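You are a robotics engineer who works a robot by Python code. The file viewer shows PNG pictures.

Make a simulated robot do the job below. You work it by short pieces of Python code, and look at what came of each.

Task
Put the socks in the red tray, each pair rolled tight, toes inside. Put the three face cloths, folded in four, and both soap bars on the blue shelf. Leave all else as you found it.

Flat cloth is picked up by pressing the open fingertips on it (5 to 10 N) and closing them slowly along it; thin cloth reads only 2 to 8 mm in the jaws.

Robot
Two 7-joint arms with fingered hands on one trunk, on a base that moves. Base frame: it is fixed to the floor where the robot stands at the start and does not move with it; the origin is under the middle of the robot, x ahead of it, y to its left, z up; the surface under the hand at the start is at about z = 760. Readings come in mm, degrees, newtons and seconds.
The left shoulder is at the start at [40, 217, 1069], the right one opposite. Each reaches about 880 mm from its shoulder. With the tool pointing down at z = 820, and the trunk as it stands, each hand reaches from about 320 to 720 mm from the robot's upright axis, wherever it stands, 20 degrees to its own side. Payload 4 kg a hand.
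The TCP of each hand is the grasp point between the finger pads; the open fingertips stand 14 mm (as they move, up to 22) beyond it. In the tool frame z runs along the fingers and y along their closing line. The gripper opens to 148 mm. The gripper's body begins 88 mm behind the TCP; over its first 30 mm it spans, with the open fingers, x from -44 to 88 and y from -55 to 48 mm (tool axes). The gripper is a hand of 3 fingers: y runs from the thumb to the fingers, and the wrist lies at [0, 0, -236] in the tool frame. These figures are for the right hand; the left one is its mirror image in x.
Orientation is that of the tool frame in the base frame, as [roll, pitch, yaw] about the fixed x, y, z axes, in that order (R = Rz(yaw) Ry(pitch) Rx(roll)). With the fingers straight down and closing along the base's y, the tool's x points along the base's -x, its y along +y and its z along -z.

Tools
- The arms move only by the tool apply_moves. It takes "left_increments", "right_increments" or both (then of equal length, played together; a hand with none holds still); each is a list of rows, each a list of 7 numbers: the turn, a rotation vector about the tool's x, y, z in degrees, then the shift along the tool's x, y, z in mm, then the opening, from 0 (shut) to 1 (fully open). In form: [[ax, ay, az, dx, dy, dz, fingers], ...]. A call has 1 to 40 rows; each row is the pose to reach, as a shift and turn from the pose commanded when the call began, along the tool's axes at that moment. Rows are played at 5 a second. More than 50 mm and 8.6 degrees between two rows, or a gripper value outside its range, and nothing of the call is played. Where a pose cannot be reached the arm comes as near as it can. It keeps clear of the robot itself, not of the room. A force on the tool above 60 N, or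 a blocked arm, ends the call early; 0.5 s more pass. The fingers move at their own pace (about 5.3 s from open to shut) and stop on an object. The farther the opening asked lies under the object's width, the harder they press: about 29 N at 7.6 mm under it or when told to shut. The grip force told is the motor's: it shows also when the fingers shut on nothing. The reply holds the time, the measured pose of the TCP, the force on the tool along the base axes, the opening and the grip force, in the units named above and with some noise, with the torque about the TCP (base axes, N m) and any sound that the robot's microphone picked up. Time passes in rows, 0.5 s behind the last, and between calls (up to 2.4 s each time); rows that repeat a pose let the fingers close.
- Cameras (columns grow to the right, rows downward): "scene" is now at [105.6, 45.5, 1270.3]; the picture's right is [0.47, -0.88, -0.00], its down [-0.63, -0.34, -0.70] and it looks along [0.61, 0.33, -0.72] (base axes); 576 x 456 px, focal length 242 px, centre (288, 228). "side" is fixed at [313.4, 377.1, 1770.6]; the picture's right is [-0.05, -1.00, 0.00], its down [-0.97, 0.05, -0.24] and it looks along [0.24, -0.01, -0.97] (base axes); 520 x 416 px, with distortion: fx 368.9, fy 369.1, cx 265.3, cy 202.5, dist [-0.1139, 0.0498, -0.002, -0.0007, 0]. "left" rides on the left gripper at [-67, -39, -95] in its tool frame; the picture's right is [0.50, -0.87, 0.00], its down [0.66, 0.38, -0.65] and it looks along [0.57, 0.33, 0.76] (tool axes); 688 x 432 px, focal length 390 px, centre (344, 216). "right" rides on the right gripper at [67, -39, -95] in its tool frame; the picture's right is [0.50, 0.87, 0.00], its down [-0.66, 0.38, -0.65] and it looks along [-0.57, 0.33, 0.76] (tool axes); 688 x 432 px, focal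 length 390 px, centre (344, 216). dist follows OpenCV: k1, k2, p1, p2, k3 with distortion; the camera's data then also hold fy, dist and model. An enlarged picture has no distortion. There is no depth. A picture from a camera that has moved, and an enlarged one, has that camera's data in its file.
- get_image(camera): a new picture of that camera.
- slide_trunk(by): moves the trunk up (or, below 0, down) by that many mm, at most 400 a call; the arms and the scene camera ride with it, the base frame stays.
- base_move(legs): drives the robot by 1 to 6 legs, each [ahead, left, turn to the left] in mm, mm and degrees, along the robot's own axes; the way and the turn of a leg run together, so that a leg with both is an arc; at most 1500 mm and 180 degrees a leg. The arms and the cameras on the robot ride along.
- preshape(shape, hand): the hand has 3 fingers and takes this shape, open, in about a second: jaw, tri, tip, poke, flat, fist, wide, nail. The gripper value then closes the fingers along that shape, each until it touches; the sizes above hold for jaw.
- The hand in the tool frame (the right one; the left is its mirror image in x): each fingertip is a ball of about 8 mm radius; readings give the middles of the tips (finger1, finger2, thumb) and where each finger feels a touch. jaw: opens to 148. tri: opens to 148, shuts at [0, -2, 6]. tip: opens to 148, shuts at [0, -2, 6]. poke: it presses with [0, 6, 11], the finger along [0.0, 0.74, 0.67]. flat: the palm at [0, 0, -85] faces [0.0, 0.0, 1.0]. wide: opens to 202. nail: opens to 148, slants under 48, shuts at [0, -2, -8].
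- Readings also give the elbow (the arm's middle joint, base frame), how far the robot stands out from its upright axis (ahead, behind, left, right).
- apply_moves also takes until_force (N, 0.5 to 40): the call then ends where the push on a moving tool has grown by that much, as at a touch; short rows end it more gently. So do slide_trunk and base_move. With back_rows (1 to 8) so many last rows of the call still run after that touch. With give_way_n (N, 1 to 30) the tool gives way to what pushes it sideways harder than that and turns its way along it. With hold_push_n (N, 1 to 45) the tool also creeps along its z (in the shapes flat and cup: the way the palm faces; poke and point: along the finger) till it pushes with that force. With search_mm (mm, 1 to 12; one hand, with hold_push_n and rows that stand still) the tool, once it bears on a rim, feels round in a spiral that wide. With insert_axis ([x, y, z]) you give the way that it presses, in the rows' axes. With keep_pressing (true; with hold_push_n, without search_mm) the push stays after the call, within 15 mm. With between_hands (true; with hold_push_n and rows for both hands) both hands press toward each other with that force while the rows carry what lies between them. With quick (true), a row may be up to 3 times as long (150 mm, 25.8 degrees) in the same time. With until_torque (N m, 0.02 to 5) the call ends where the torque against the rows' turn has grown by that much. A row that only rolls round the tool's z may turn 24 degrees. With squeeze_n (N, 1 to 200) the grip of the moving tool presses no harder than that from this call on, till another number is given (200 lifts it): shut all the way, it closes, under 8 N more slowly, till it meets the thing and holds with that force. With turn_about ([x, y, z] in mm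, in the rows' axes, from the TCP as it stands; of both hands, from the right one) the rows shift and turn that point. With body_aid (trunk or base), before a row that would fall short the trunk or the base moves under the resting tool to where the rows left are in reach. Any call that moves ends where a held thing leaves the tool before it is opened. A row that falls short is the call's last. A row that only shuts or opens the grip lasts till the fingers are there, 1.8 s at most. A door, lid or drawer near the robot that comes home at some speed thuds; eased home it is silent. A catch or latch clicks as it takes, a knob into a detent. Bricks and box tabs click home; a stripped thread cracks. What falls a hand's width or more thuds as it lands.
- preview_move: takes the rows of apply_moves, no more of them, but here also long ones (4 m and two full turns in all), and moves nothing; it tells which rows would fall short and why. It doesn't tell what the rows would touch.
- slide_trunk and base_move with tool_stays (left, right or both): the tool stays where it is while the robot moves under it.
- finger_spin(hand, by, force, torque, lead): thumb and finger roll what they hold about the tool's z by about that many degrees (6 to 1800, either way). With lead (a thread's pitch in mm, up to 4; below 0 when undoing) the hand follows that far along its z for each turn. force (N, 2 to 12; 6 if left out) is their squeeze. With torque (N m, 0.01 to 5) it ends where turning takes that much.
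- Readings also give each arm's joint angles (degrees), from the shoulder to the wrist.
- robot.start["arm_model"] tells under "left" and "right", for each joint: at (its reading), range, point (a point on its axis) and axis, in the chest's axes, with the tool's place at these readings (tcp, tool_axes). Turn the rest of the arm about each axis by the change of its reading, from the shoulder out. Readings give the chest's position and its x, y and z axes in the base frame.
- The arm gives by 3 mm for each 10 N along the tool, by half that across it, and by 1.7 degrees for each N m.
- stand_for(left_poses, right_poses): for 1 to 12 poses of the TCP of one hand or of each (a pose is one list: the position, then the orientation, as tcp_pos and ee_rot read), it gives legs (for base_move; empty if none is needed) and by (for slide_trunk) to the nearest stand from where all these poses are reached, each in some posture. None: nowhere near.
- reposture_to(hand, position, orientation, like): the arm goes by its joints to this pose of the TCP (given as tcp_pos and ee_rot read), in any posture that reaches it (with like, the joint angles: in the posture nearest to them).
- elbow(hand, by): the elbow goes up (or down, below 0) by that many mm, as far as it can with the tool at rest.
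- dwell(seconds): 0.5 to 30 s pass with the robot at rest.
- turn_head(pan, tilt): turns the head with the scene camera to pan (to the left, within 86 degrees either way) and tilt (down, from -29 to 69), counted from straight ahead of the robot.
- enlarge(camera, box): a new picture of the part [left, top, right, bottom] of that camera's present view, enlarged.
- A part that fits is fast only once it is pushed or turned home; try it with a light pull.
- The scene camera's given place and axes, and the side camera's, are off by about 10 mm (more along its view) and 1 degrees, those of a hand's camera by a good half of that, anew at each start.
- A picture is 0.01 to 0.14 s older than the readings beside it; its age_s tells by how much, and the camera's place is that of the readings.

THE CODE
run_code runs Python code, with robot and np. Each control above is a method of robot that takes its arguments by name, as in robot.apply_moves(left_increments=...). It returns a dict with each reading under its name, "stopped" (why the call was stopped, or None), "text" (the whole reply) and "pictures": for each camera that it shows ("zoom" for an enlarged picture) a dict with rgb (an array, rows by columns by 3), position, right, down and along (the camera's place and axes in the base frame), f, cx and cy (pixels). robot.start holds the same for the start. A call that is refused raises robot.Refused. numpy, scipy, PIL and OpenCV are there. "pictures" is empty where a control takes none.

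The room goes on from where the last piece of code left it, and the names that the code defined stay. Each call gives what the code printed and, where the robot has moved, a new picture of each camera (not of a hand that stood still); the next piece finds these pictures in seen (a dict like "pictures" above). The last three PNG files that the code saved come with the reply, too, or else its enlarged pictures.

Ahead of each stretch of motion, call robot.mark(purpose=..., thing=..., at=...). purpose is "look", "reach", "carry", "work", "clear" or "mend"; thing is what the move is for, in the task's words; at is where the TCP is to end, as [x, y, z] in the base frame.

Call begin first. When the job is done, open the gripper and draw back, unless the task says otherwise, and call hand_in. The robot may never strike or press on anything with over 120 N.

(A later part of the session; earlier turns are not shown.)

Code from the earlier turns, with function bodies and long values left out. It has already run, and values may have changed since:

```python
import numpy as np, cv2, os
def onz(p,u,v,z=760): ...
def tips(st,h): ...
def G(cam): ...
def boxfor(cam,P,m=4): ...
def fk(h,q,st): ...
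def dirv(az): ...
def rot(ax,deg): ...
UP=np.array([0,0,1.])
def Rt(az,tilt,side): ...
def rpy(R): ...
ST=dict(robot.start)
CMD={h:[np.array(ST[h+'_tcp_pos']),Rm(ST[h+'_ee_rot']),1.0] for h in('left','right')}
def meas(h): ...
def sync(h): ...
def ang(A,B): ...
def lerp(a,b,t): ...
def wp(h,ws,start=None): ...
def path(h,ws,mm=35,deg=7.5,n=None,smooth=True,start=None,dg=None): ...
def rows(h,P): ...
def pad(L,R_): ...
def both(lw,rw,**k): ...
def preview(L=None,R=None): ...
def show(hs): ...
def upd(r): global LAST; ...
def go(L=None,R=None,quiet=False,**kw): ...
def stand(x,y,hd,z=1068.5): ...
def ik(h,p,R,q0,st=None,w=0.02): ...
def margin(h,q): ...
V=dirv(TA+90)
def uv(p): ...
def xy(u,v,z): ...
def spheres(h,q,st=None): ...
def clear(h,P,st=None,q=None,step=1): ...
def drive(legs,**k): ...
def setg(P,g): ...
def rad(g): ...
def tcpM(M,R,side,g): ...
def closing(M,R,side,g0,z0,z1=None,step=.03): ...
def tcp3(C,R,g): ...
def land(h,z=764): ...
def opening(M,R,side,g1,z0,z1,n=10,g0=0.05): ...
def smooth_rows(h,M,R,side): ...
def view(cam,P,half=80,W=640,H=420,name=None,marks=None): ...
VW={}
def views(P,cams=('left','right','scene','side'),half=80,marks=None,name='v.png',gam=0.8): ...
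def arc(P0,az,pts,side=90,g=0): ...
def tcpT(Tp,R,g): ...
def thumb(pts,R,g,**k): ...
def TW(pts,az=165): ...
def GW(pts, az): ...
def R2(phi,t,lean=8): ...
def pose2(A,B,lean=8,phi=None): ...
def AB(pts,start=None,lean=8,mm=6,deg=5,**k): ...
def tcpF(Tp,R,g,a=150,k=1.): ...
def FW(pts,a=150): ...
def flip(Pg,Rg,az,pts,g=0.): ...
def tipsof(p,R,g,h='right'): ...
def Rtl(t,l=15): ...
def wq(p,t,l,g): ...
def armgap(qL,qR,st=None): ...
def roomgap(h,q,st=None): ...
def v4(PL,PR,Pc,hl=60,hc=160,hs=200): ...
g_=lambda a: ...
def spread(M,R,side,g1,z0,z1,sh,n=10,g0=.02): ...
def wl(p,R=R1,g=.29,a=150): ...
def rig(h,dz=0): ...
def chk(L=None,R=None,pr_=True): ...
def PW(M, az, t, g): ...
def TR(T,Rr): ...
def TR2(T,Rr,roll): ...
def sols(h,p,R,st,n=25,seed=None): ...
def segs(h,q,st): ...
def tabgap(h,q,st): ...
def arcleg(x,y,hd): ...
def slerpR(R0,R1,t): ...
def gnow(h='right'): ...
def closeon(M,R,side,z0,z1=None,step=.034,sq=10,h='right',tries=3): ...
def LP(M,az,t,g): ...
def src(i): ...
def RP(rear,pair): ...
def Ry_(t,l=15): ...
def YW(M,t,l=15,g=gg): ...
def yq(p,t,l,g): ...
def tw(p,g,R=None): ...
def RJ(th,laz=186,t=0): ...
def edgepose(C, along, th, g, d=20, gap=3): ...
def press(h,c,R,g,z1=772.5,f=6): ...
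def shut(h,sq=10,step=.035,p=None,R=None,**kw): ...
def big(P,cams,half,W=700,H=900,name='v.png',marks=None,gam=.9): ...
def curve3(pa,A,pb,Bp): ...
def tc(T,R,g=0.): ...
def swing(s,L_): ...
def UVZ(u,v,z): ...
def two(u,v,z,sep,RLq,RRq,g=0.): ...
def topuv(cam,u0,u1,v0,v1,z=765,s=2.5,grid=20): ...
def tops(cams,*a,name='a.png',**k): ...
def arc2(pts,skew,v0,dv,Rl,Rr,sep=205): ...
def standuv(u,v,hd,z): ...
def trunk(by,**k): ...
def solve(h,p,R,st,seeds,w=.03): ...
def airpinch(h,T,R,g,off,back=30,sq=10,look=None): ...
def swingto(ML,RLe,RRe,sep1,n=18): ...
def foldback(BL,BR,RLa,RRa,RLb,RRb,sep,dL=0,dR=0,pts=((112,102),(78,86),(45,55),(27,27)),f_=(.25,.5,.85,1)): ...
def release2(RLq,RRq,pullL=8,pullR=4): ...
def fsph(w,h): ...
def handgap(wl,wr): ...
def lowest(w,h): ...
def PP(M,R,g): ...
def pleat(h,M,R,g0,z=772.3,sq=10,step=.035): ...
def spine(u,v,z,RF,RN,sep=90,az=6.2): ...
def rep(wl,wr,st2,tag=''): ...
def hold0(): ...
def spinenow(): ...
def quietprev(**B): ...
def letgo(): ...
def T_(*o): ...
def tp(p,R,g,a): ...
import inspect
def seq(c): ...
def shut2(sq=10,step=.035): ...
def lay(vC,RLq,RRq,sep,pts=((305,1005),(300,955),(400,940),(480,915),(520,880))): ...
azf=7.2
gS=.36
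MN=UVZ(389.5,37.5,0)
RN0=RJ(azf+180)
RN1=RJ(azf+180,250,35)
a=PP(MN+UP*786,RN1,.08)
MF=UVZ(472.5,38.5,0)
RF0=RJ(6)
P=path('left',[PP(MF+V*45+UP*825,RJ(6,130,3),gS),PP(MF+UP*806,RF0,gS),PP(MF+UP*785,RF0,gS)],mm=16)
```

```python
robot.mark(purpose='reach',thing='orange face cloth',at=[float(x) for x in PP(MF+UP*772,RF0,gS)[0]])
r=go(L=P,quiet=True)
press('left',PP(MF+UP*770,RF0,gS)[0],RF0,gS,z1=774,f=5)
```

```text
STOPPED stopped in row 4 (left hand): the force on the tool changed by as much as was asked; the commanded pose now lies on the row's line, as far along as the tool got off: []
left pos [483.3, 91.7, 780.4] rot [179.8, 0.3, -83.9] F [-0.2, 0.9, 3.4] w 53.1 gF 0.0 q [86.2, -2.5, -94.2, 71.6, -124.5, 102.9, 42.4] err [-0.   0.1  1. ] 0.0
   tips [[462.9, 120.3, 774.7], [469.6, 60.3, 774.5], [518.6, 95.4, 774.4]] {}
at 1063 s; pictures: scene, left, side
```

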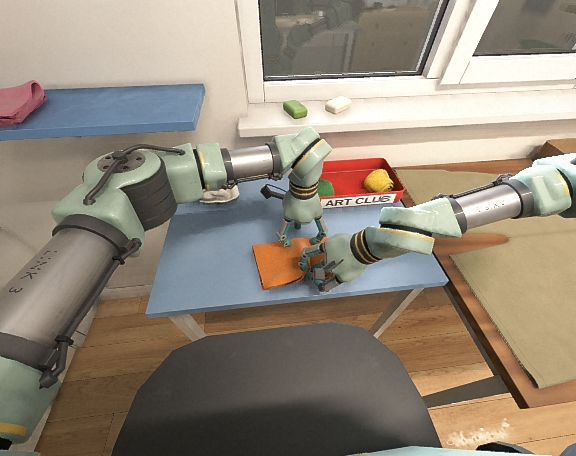

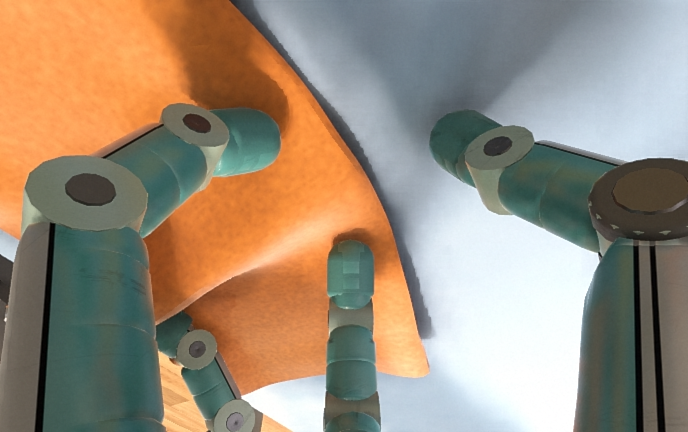

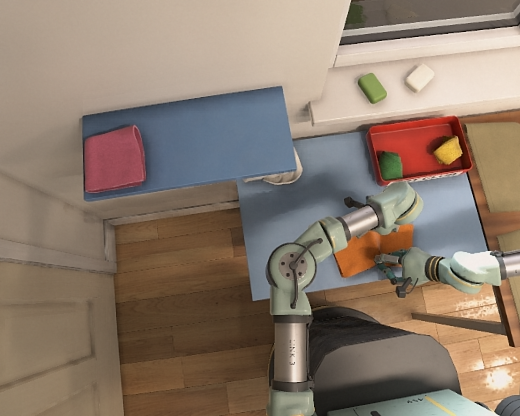

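```python
robot.mark(purpose='work',thing='orange face cloth',at=[float(x) for x in PP(MF+UP*772,RF0,.08)[0]])
r=pleat('left',MF,RF0,gS)
print(spinenow())
views(UVZ(470,38,775),cams=('right','left','scene','side'),half=80)
```

```text
left pos [472.7, 90.8, 780.4] rot [-179.8, -0.2, -83.9] F [-0.2, 1.5, 5.8] w 0.0 gF 9.9 q [85.9, -1.4, -93.8, 75.5, -125.4, 102.5, 45.4] err [0.2 0.8 2.1] 0.3
   tips [[465.5, 100.5, 774.6], [469.2, 81.8, 776.0], [476.7, 91.5, 774.6]] {}
(array([430.2,  37.6, 781.5]), 9.4, 89.5)
at 1067 s; pictures: scene, left, side, v.png
```

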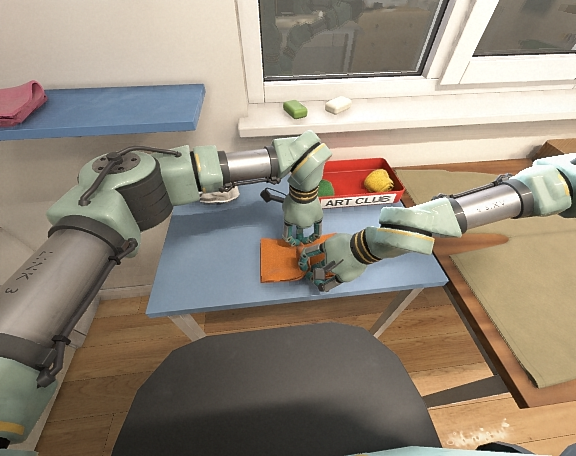

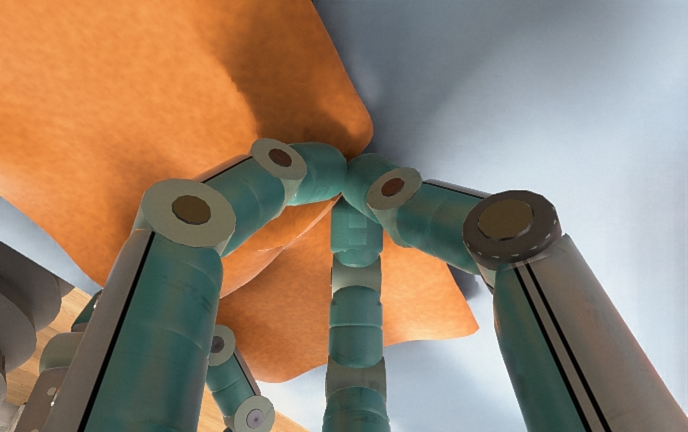

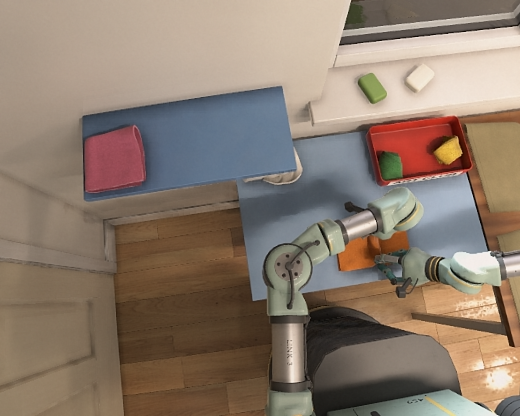

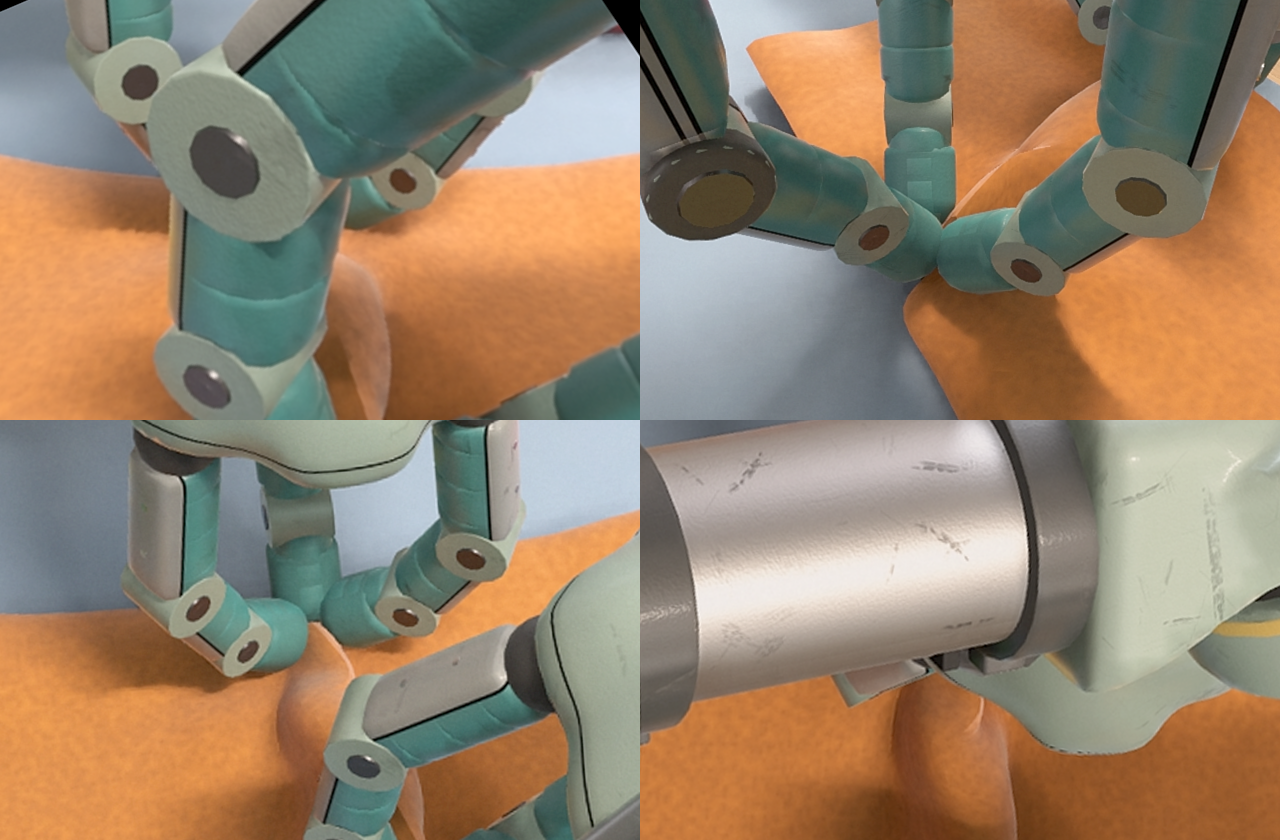

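```python
w=[(PP(MF+UP*782,RF0,.08)[0],RF0,.08),PP(MF+UP*796,RF0,.2),PP(MF+UP*800,RF0,.3)]
P=path('left',w,mm=8,dg=.036)
robot.mark(purpose='mend',thing='orange face cloth',at=[float(x) for x in P[-1][0]])
r=go(L=P)
views(UVZ(470,38,775),cams=('right','left','scene','side'),half=80)
```

```text
["left joints allow a turn about the tool's z of: [220.0, -150.0]"]
t 1068.7
left pos [480.1, 91.2, 805.9] rot [-179.8, -0.2, -83.9] F [0.4, 0.6, -0.3] w 44.4 gF 0.0 q [88.7, -1.7, -93.2, 74.1, -123.5, 104.2, 43.3] err [-0.5  0.3 -0.1] 0.3
   tips [[462.3, 115.6, 799.3], [468.2, 63.6, 800.1], [510.1, 94.2, 800.0]] {}
at 1069 s; pictures: scene, left, side, v.png
```

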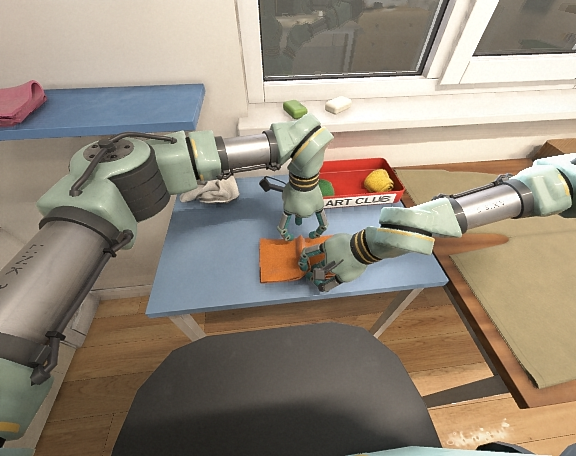

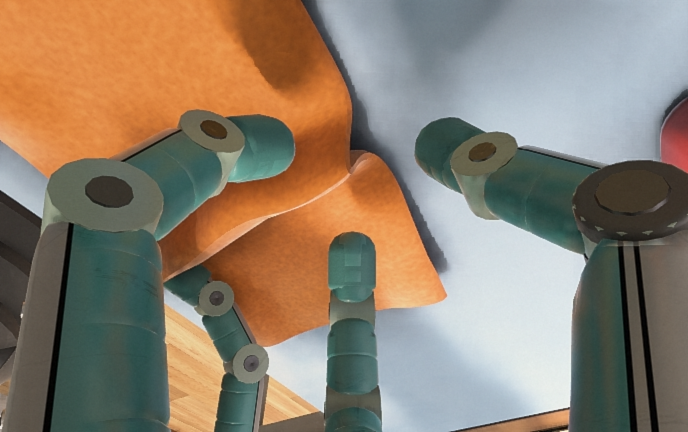

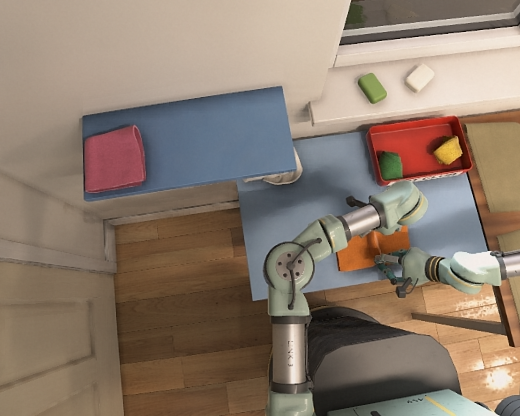

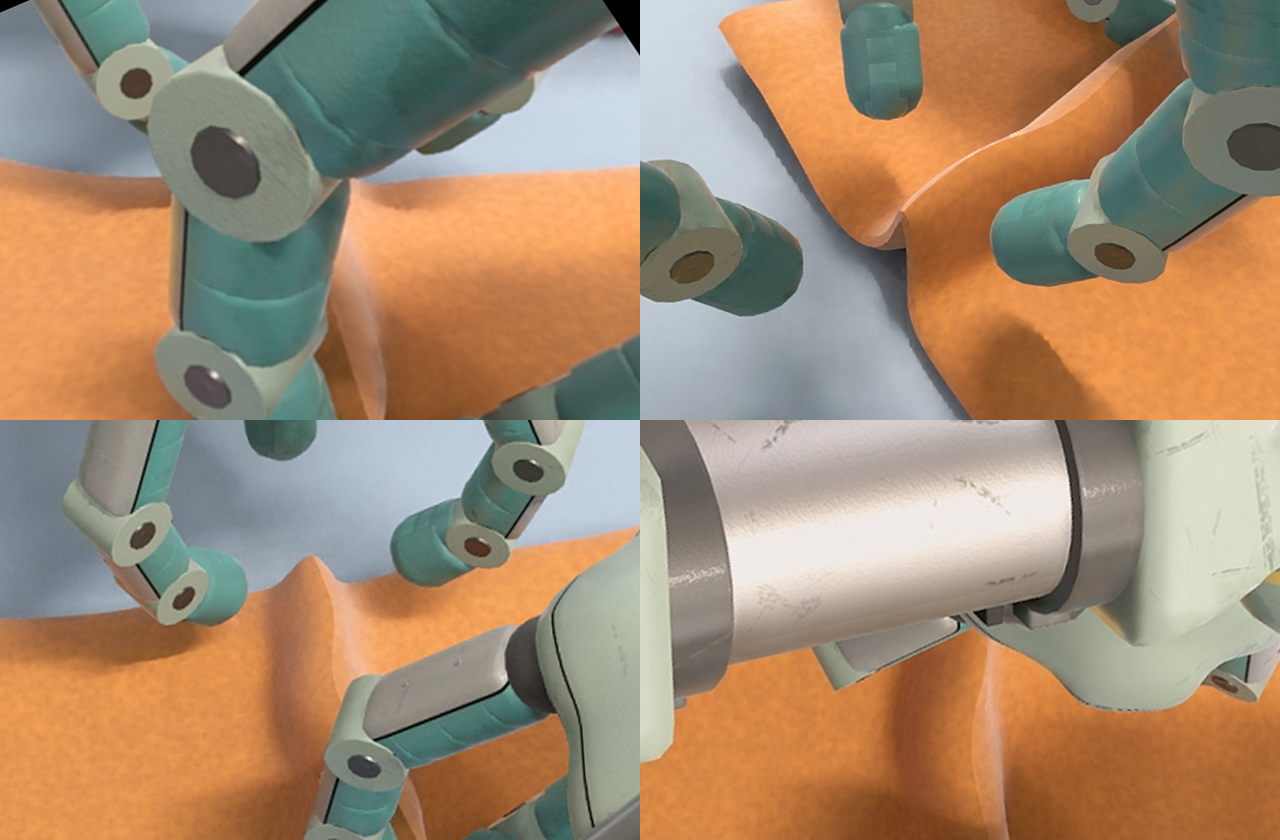

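```python
print(T_((VW['left'],262,211),(VW['scene'],310,136)))
for px in((300,175),(340,150),(380,133),(430,100),(480,60)):
    print(px,[uv(onz(VW['left'],*px,z)).round() for z in(785,792,799)])
for px in((322,160),(332,200),(336,240)):
    print('sc',px,[uv(onz(VW['scene'],*px,z)).round() for z in(785,792,799)])
for px in((350,230),(338,300),(345,380)):
    print('sd',px,[uv(onz(VW['side'],*px,z)).round() for z in(785,792,799)])
print('edge',[uv(onz(VW['left'],*px,768)).round() for px in((85,25),(180,190),(235,245),(270,310),(325,415))])
```

```text
(array([478.4,  89. , 786.2]), array([485.2,  36.8, 786.2]), [0.5, 0.5])
(300, 175) [array([472.,  32., 785.]), array([475.,  37., 792.]), array([478.,  41., 799.])]
(340, 150) [array([459.,  32., 785.]), array([463.,  37., 792.]), array([467.,  41., 799.])]
(380, 133) [array([448.,  34., 785.]), array([452.,  38., 792.]), array([457.,  43., 799.])]
(430, 100) [array([430.,  33., 785.]), array([436.,  38., 792.]), array([441.,  42., 799.])]
(480, 60) [array([408.,  31., 785.]), array([415.,  35., 792.]), array([422.,  40., 799.])]
sc (322, 160) [array([478.,  36., 785.]), array([472.,  37., 792.]), array([467.,  38., 799.])]
sc (332, 200) [array([465.,  36., 785.]), array([460.,  37., 792.]), array([455.,  38., 799.])]
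sc (336, 240) [array([453.,  38., 785.]), array([448.,  39., 792.]), array([443.,  40., 799.])]
sd (350, 230) [array([464.,  33., 785.]), array([463.,  35., 792.]), array([462.,  38., 799.])]
sd (338, 300) [array([447.,  36., 785.]), array([446.,  39., 792.]), array([445.,  41., 799.])]
sd (345, 380) [array([427.,  35., 785.]), array([426.,  37., 792.]), array([426.,  39., 799.])]
edge [array([483., -73., 768.]), array([493.,   6., 768.]), array([491.,  30., 768.]), array([494.,  50., 768.]), array([499.,  77., 768.])]
at 1069 s; pictures: none, as the robot has not moved
```

```python
RF0=RJ(36);T0=UVZ(470,37,777.5);g_o=.3
P=path('left',[(T0+V*5+UP*22,RJ(28),g_o),(T0+V*7.5+UP*14,RF0,g_o),(T0+V*7.5+UP*6,RF0,g_o)],mm=7,deg=7)
print(chk(L=P),quietprev(L=P),min(handgap(w,CMD['right']) for w in P))
robot.mark(purpose='mend',thing='orange face cloth',at=[float(x) for x in P[-1][0]])
r=go(L=P,until_force=6)
views(UVZ(470,38,775),cams=('left','scene'),half=70)
```

```text
arms (36, 'palm', 'palm', 5) room (82, 'palm', 'table', 'left', 5) qL [  84.    0.  -90.   78. -130.  107.   74.] qR [  98.   48. -121.  136. -139.   44.  -90.]
(36, 82) ok 19
["left joints allow a turn about the tool's z of: [250.0, -110.0]"]
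t 1070.5
left pos [462.5, 95.1, 783.7] rot [-179.8, 0.1, -54.2] F [0.4, 0.2, 0.1] w 44.7 gF 0.0 q [84.4, -0.1, -90.9, 78.9, -129.7, 106.8, 75.1] err [0.1 0.1 0.2] 0.3
   tips [[434.9, 107.5, 777.2], [465.8, 65.2, 777.8], [487.0, 112.6, 777.8]] {}
at 1070 s; pictures: scene, left, side, v.png
```

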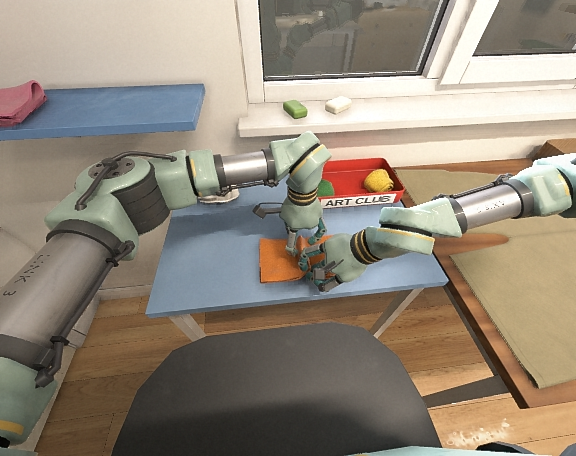

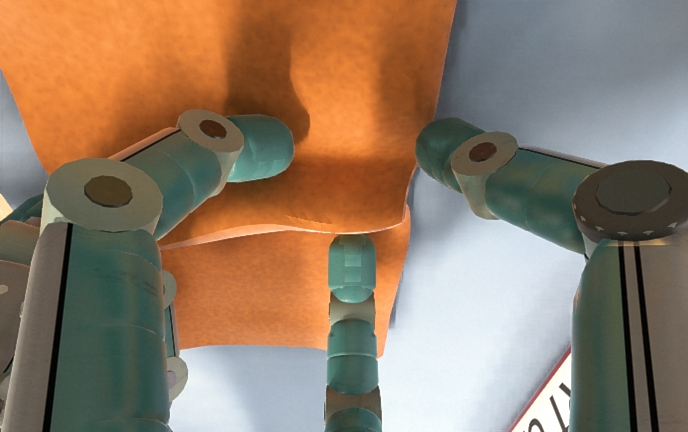

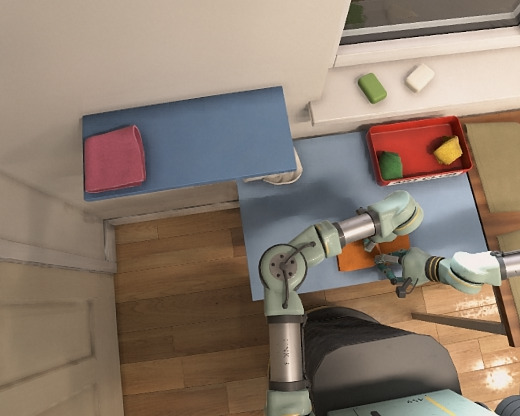

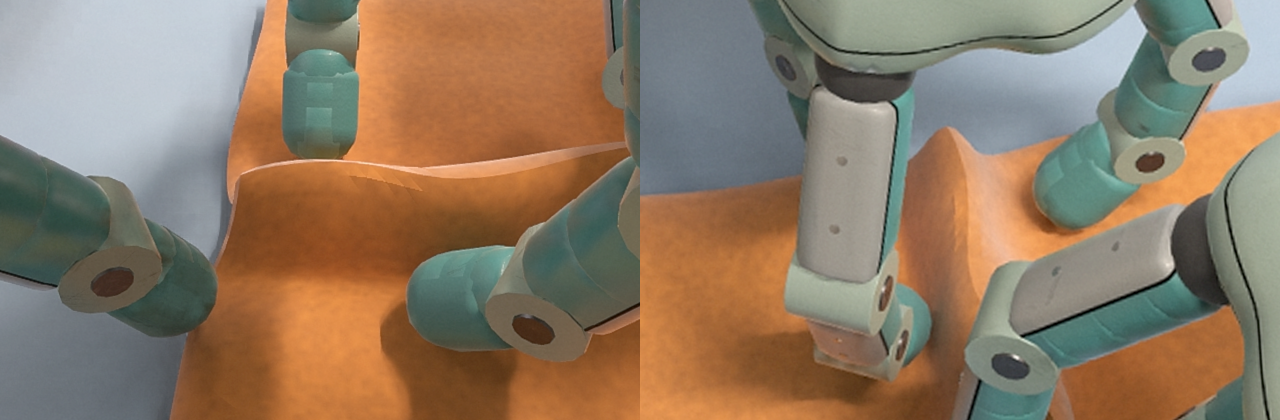

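```python
p0=CMD['left'][0].copy();p1=UVZ(468,39.5,782.5)
gs=np.arange(.265,.07,-.035)
P=[[p0+(p1-p0)*(k+1)/len(gs),RF0,g] for k,g in enumerate(gs)]+[[p1,RF0,0.]]*3
robot.mark(purpose='mend',thing='orange face cloth',at=[float(x) for x in p1])
r=go(L=P,squeeze_n=10);hold0()
views(UVZ(470,38,775),cams=('left','scene'),half=70)
```

```text
['left_mean force: [-0.61, 1.18, 1.12]', 'right_mean force: [0.3, -0.17, 0.96]', "left joints allow a turn about the tool's z of: [250.0, -110.0]"]
t 1073.2
left pos [460.4, 90.0, 782.8] rot [-179.8, 0.1, -54.3] F [-0.6, 1.1, 1.1] w 23.2 gF 10.4 q [84.3, -0.8, -91.0, 78.7, -129.8, 106.8, 75.5] err [-0.6  0.2  0.3] 0.4
   tips [[446.1, 97.8, 778.9], [462.9, 76.1, 780.0], [472.7, 99.5, 778.8]] {}
at 1073 s; pictures: scene, left, side, v.png
```

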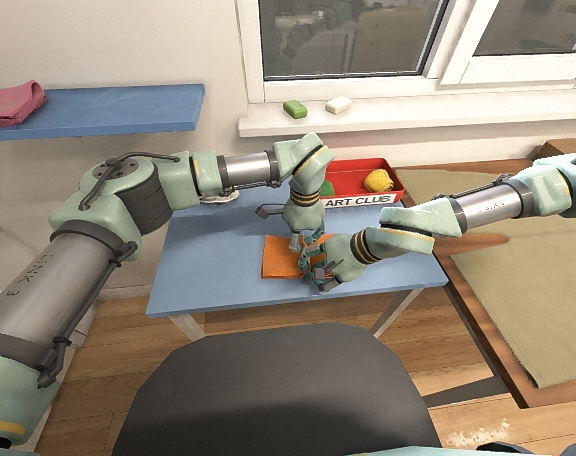

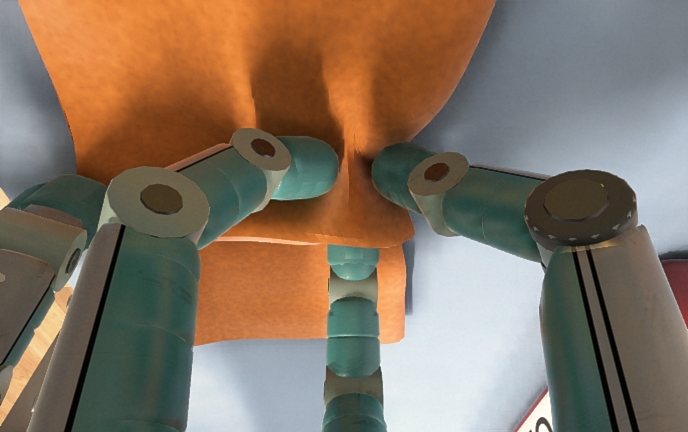

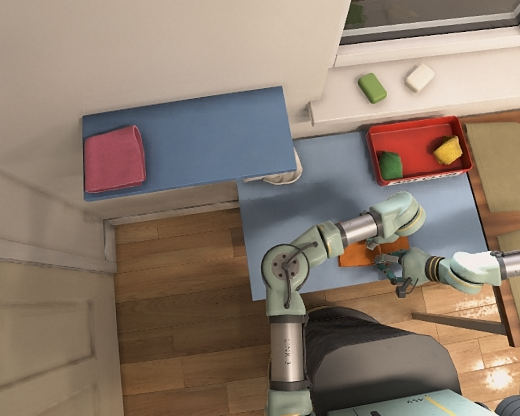

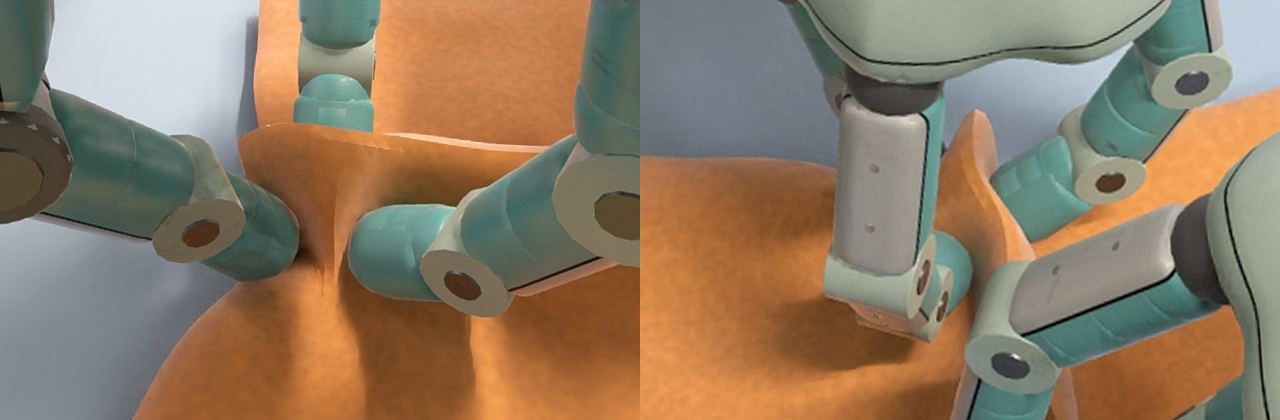

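```python
def spine2(u,v,z,RF,RN,sep=83,az=6.2,dzL=-4):
    c=UVZ(u,v,z);d=dirv(az)*sep/2
    a=tc(c+d+UP*dzL,RF);b=PP(c-d,RN,.08);return a,(b[0],RN,0.)
def spinenow2():
    mN=tips(ST,'right')[:2].mean(0);mF=tips(ST,'left').mean(0)
    return uv((mN+mF)/2).round(1),round(float(np.degrees(np.arctan2(*(mF-mN)[1::-1]))),1),round(float(np.linalg.norm(mF-mN)),1)
print(spinenow2(),uv(CMD['left'][0]),uv(tc(tips(ST,'left').mean(0),RF0)[0]))
RF=RJ(36,127,40);RN=RJ(186,227,24)
w=[spine2(428,38,z,slerpR(RF0,RF,k),slerpR(RN1,RN,k),sep=s,az=az,dzL=dz) for z,k,s,az,dz in((800,0.08,82,9,-6),(850,.45,83,7.5,-4),(900,.8,83,6.2,-4),(950,1,83,6.2,-4))]
B=both([a for a,b in w],[b for a,b in w],mm=14)
print(quietprev(**B),chk(**B),min(handgap(a,b) for a,b in zip(B['L'],B['R'])))
```

```text
(array([427. ,  37.9, 783.4]), 10.3, 82.1) [468.   39.5 782.5] [467.70822174  40.83614179 783.70409984]
arms (25, 'palm', 'palm', 6) room (82, 'palm', 'table', 'right', 0) qL [  82.   19.  -68.  113. -139.   92.   94.] qR [ 128.   37. -113.  136. -107.   66. -100.]
ok (25, 82) 2
at 1073 s; pictures: scene, side
```

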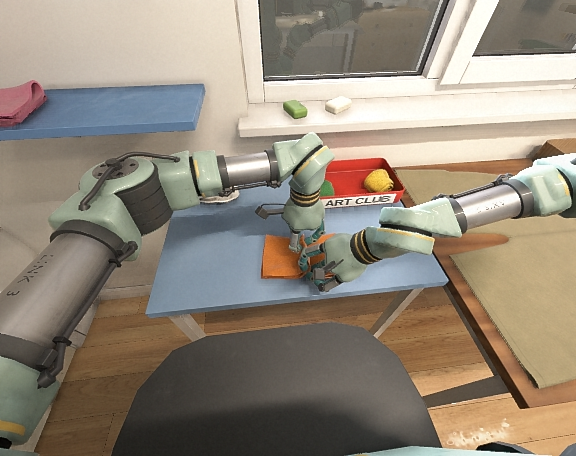

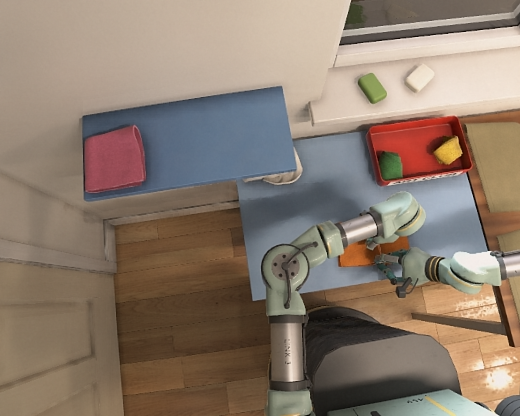

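```python
print([handgap(a,b) for a,b in zip(B['L'],B['R'])])
gg=lambda w,g:(w[0],w[1],g)
print('now',handgap(gg(CMD['left'],.1),gg(CMD['right'],.05)))
a,b=spine(428,38,950,RJ(6,127,40),RN,sep=90.5);print('pink',handgap(gg(a,.08),gg(b,.05)))
for th in(36,24,12):
  for la,t in((127,40),(115,40),(105,40)):
    o=[]
    for RNq in(RJ(186,227,24),RJ(186,227,32),RJ(186,240,30),RJ(195,227,28)):
        a,b=spine2(428,38,950,RJ(th,la,t),RNq);o.append(handgap(gg(a,.1),gg(b,.05)))
    print(th,la,t,o)
```

```text
[22, 22, 21, 18, 15, 12, 10, 7, 5, 4, 3, 2]
now 16
pink 14
36 127 40 [0, 7, 5, 8]
36 115 40 [14, 22, 19, 22]
36 105 40 [23, 27, 26, 27]
24 127 40 [0, 7, 5, 8]
24 115 40 [14, 22, 19, 22]
24 105 40 [26, 33, 30, 34]
12 127 40 [0, 7, 5, 8]
12 115 40 [14, 22, 19, 22]
12 105 40 [26, 33, 30, 34]
at 1073 s; pictures: none, as the robot has not moved
```

```python
RF=RJ(30,115,40);RN=RJ(186,227,26)
w=[spine2(428,38,z,slerpR(RF0,RF,k),slerpR(RN1,RN,k),sep=s,az=az,dzL=dz) for z,k,s,az,dz in((800,0.08,82,9,-6),(850,.45,83,7.5,-4),(900,.8,83.5,6.2,-4),(950,1,83.5,6.2,-4))]
B=both([a for a,b in w],[b for a,b in w],mm=14)
print(quietprev(**B),chk(**B),min(handgap(gg(a,.1),gg(b,.05)) for a,b in zip(B['L'],B['R'])))
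w2=[spine2(u+9,v+5,z-125,RF,RN,sep=83.5) for u,v,z in((600,140,1080),(662,165,1074),(662,215,1066))]
B2=dict(L=[B['L'][5],B['L'][-1]]+[a for a,b in w2],R=[B['R'][5],B['R'][-1]]+[b for a,b in w2])
print(quietprev(**B2));chk(**B2)
```

```text
arms (30, 'palm', 'palm', 0) room (82, 'palm', 'table', 'right', 0) qL [  80.   19.  -65.  108. -129.   89.   83.] qR [ 128.   38. -113.  137. -110.   65.  -97.]
ok (30, 82) 16
ok
arms (36, 'palm', 'palm', 0) room (-52, 'palm', 'shelf', 'left', 4) qL [  90.   11.  -61.   21. -111.   97.    3.] qR [ 108.    1. -107.   63.  -94.   70. -138.]
at 1073 s; pictures: scene, side
```

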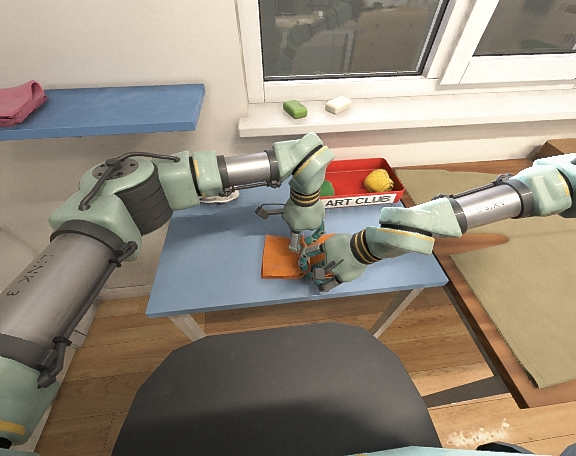

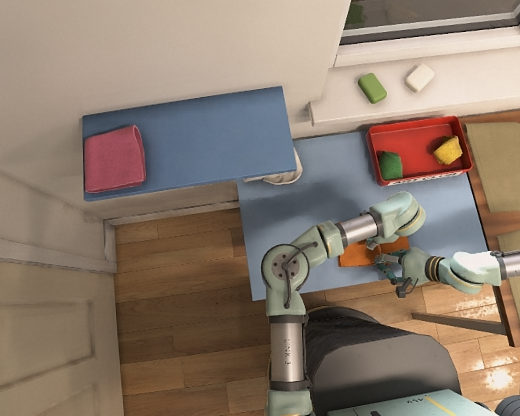

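```python
robot.mark(purpose='work',thing='orange face cloth',at=[float(x) for x in B['R'][-1][0]])
r=go(**B)
print(spinenow2())
views(UVZ(428,38,895),cams=('right','left','scene','side'),half=120)
```

```text
["left joints allow a turn about the tool's z of: [270.0, -120.0]", "right joints allow a turn about the tool's z of: [320.0, -80.0]"]
t 1076.2
left pos [460.1, 92.2, 949.9] rot [175.9, -39.6, -58.6] F [-2.9, 0.9, 0.9] w 19.1 gF 10.1 q [79.5, 19.0, -64.0, 109.1, -130.1, 90.5, 83.2] err [-1.6  1.1  0.5] 0.2
   tips [[449.0, 95.8, 938.8], [460.2, 78.2, 954.2], [472.3, 96.4, 947.0]] {}
right pos [371.1, 74.9, 953.3] rot [159.9, -17.1, 98.9] F [2.5, 0.4, -0.3] w 13.6 gF 9.7 q [128.1, 39.4, -113.4, 138.5, -109.5, 64.5, -97.1] err [-0.4 -2.3  0.2] 0.4
   tips [[378.1, 87.1, 954.3], [378.1, 66.1, 947.9], [363.3, 75.2, 947.7]] {}
(array([425.8,  37.6, 948.9]), 9.3, 83.6)
at 1076 s; pictures: scene, right, left, side, v.png
```

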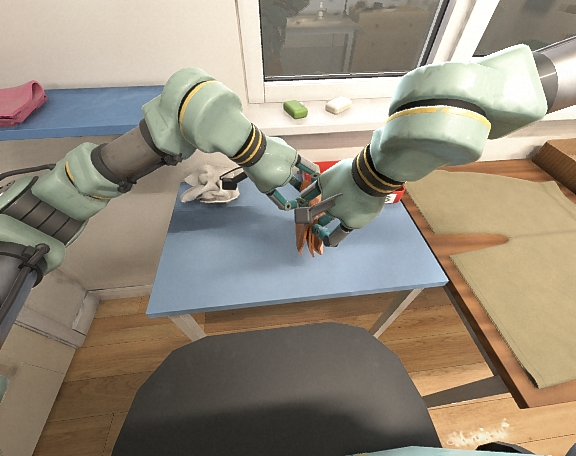

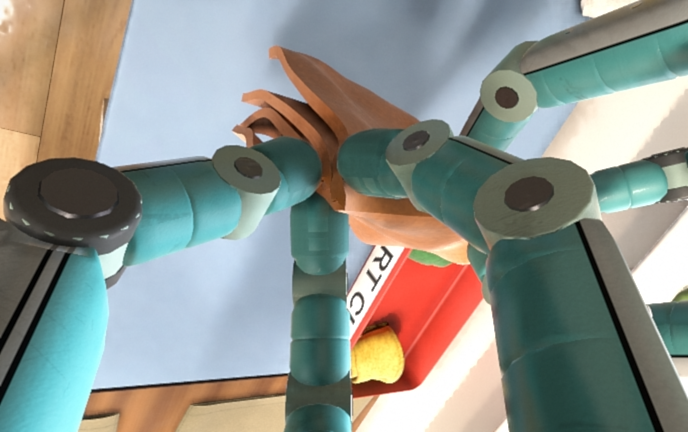

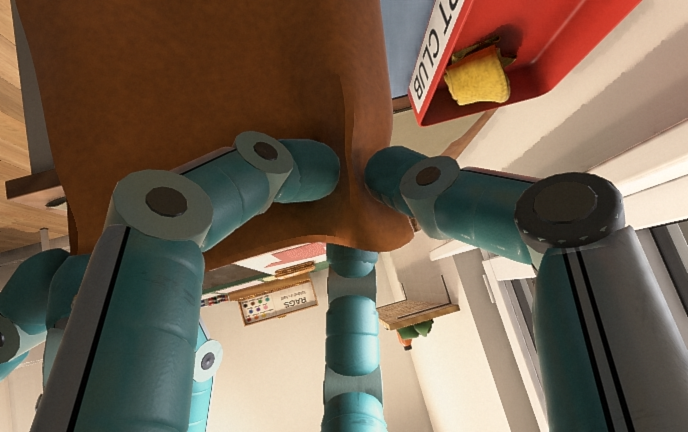

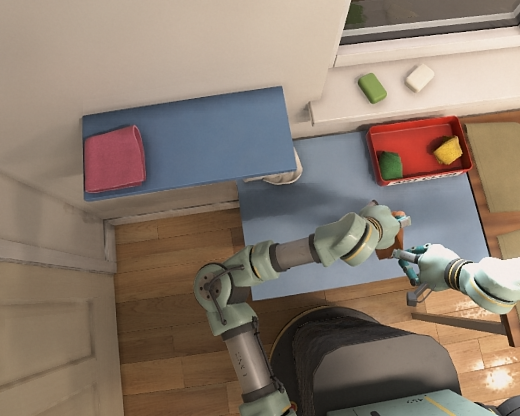

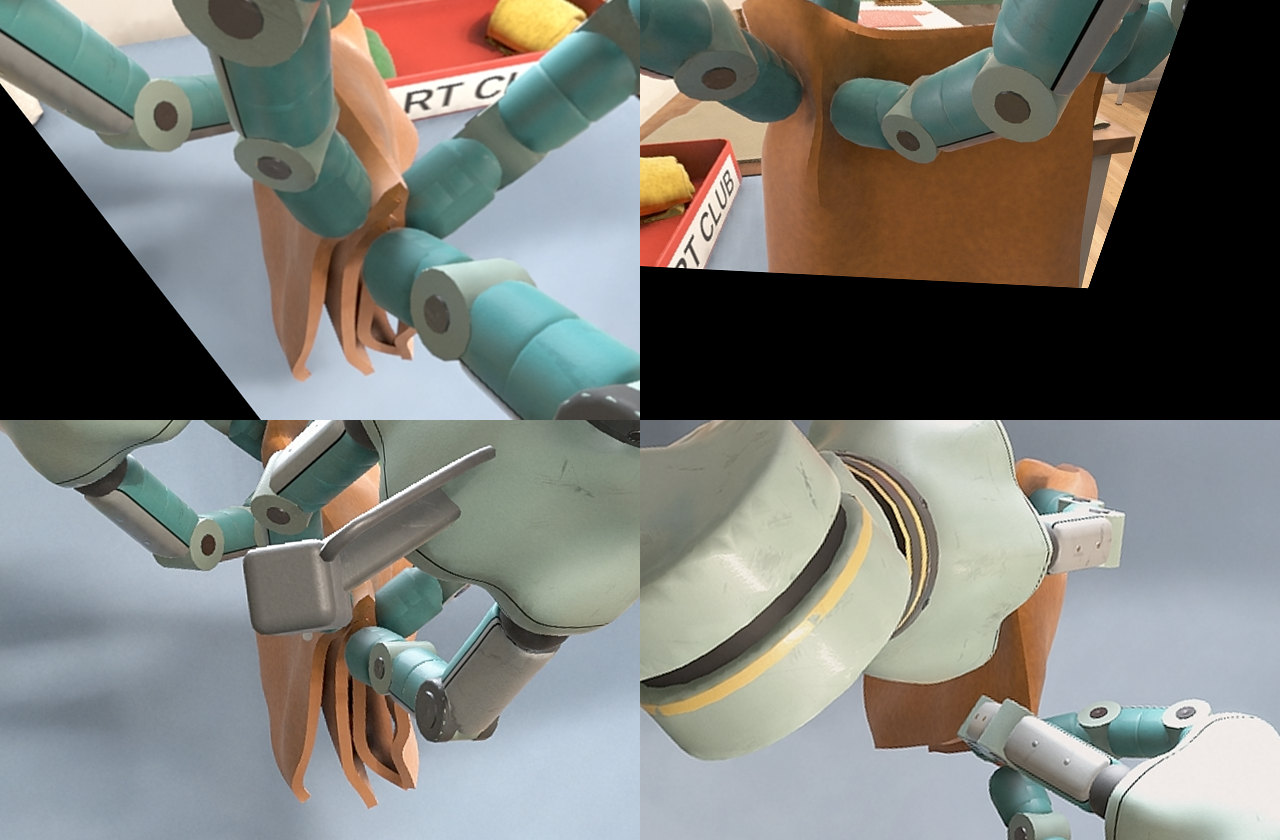

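```python
a,b=spine2(657,535,1066,RF,RN,sep=82.5)
for c,s in fsph(gg(a,.1),'left'):
    if c[2]-s<1095: print('L',uv(c).round(),s,round(c[2]-s))
for c,s in fsph(gg(b,.05),'right'):
    if c[2]-s<1080: print('R',uv(c).round(),s,round(c[2]-s))
tops(('scene','side'),570,810,480,720,z=1050,s=3)
```

```text
L [ 687.  540. 1053.] 8.5 1044
L [ 673.  556. 1056.] 11 1045
L [ 663.  569. 1063.] 10 1053
L [ 652.  582. 1070.] 13 1057
L [ 652.  595. 1093.] 12 1081
L [ 696.  522. 1070.] 8.5 1061
L [ 690.  519. 1090.] 11 1079
L [ 713.  540. 1060.] 8.5 1051
L [ 723.  555. 1071.] 11 1060
L [ 729.  568. 1082.] 10 1072
L [ 734.  581. 1093.] 13 1080
L [ 691.  672. 1096.] 26 1070
R [ 614.  545. 1069.] 8.5 1060
R [ 616.  552. 1088.] 11 1077
R [ 615.  525. 1063.] 8.5 1054
R [ 618.  508. 1075.] 11 1064
R [ 618.  495. 1088.] 10 1078
R [ 598.  536. 1060.] 8.5 1051
R [ 579.  533. 1068.] 11 1057
R [ 564.  529. 1078.] 10 1068
R [ 549.  525. 1089.] 13 1076
at 1076 s; pictures: a.png
```

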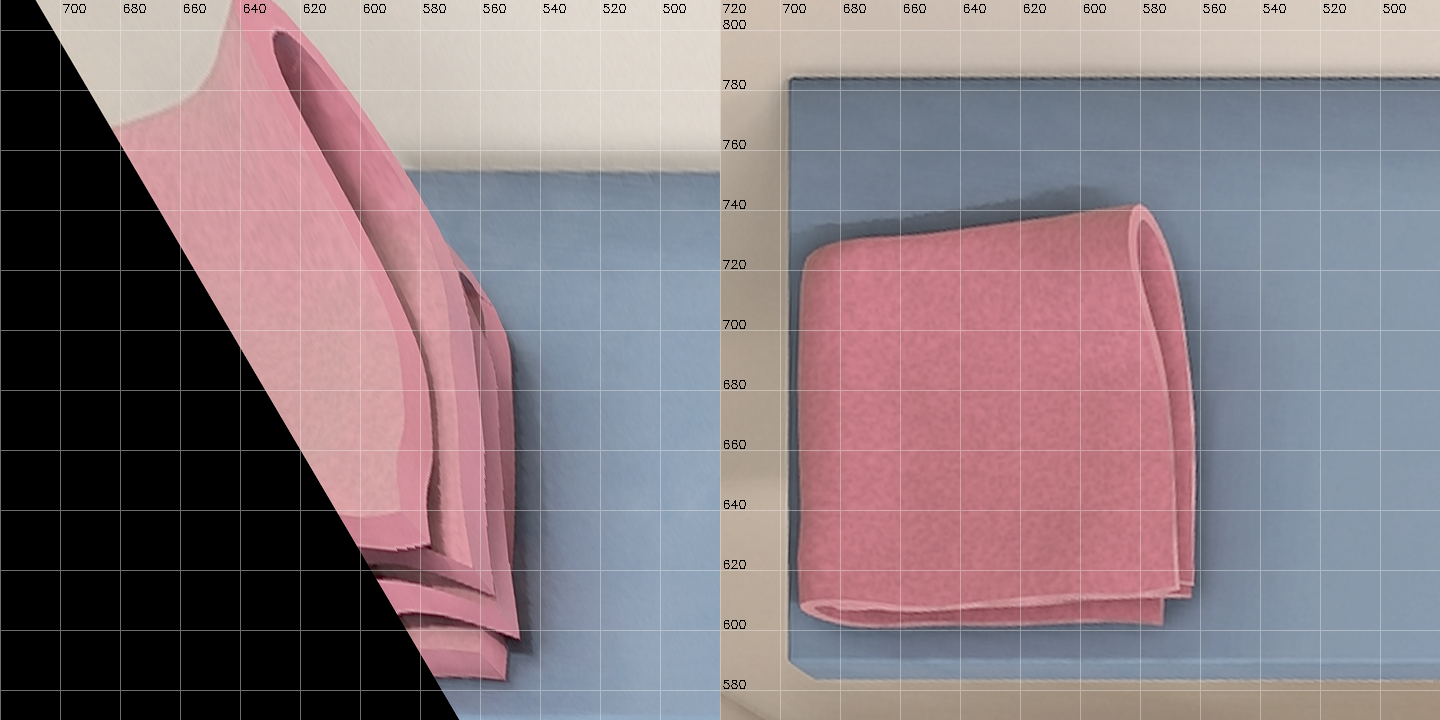

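```python
robot.mark(purpose='carry',thing='orange face cloth',at=[float(x) for x in CMD['right'][0]+UP*125])
trunk(125);hold0();show(['left','right']);print(spinenow2(),standuv())
RFs=RJ(30,120,33);RNs=RJ(186,227,30)
a,b=spine2(655,535,1075,RFs,RNs,sep=82.5,dzL=0)
for c,s in fsph(gg(a,.1),'left'):
    if c[2]-s<1105: print('L',uv(c).round(),s,round(c[2]-s))
w2=[spine2(u,v,z,slerpR(RF,RFs,k),slerpR(RN,RNs,k),sep=82.5,dzL=-4*(1-k)) for u,v,z,k in((520,85,1082,.3),(600,140,1082,.6),(660,168,1078,1),(663,220,1075,1))]
B=both([a for a,b in w2],[b for a,b in w2],mm=20)
print(quietprev(**B),chk(**B),min(handgap(gg(a,.1),gg(b,.05)) for a,b in zip(B['L'],B['R'])))
```

```text
None [-27.6, 125.9, 1194.2]
left pos [460.7, 91.9, 1072.7] rot [175.9, -39.6, -58.6] F [-3.5, 1.1, 1.0] w 19.1 gF 9.8 q [79.4, 19.0, -64.0, 109.1, -130.1, 90.5, 83.2] err [0. 0. 0.] 0.0
   tips [[449.6, 95.5, 1061.6], [460.8, 77.9, 1077.0], [472.9, 96.1, 1069.8]] {}
right pos [371.3, 75.3, 1076.6] rot [159.9, -17.1, 98.9] F [3.1, -0.6, 0.0] w 13.6 gF 10.3 q [128.7, 39.1, -114.0, 138.6, -109.2, 63.9, -96.7] err [0. 0. 0.] 0.0
   tips [[378.3, 87.5, 1077.6], [378.3, 66.5, 1071.2], [363.5, 75.6, 1071.0]] {}
Traceback (most recent call last):
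  File "code381", line 3, in <module>
    trunk(125);hold0();show(['left','right']);print(spinenow2(),standuv())
                                                                ~~~~~~~^^
TypeError: standuv() missing 4 required positional arguments: 'u', 'v', 'hd', and 'z'
at 1079 s; pictures: scene, right, left, side
```

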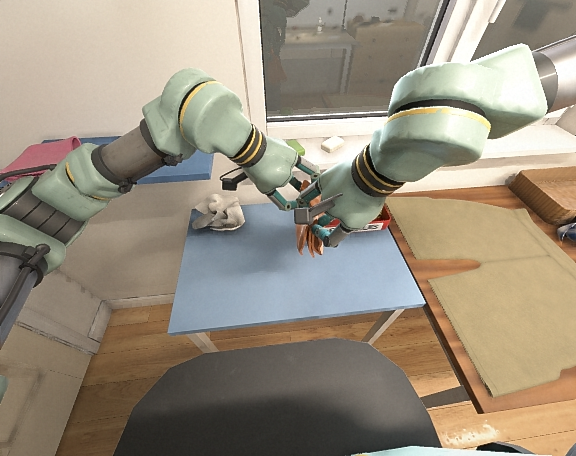

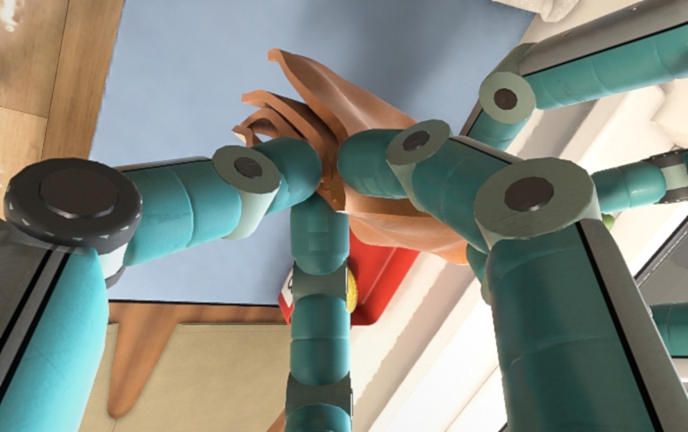

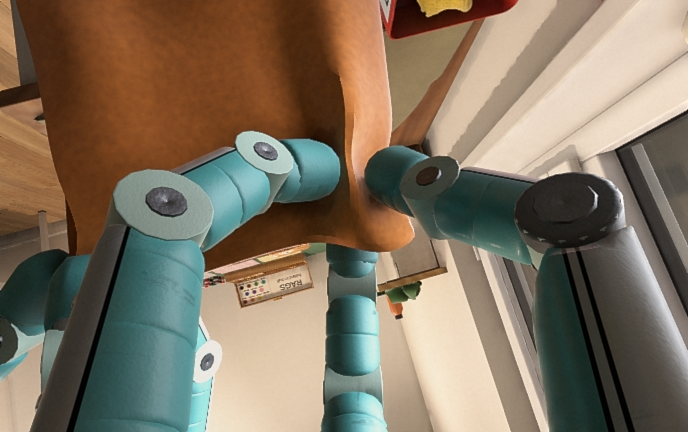

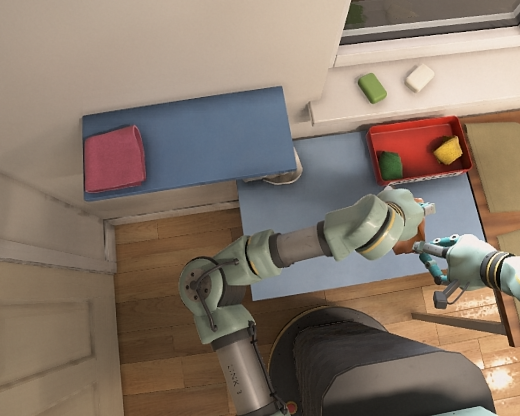

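```python
print(spinenow2())
RFs=RJ(30,120,33);RNs=RJ(186,227,30)
a,b=spine2(655,535,1075,RFs,RNs,sep=82.5,dzL=0)
for c,s in fsph(gg(a,.1),'left'):
    if c[2]-s<1105: print('L',uv(c).round(),s,round(c[2]-s))
w2=[spine2(u,v,z,slerpR(RF,RFs,k),slerpR(RN,RNs,k),sep=82,az=5,dzL=-4*(1-k)) for u,v,z,k in((520,85,1082,.3),(600,140,1082,.6),(660,168,1078,1),(663,220,1075,1))]
B=both([a for a,b in w2],[b for a,b in w2],mm=20)
print(quietprev(**B),chk(**B),min(handgap(gg(a,.1),gg(b,.05)) for a,b in zip(B['L'],B['R'])))
```

```text
(array([ 426.2,   37.6, 1071.9]), 8.8, 83.9)
L [ 685.  541. 1066.] 8.5 1058
L [ 670.  556. 1072.] 11 1061
L [ 660.  568. 1080.] 10 1070
L [ 649.  580. 1089.] 13 1076
L [ 649.  589. 1113.] 12 1101
L [ 694.  521. 1081.] 8.5 1073
L [ 688.  515. 1101.] 11 1090
L [ 711.  540. 1074.] 8.5 1065
L [ 721.  554. 1086.] 11 1075
L [ 726.  565. 1099.] 10 1089
L [ 732.  577. 1112.] 13 1099
L [ 687.  666. 1126.] 26 1100
arms (38, 'palm', 'palm', 12) room (55, 'cam', 'shelf', 'left', 6) qL [  92.   13.  -69.   34. -112.   97.   14.] qR [ 111.    4. -110.   71.  -94.   62. -130.]
ok (38, 55) 15
at 1079 s; pictures: scene, side
```

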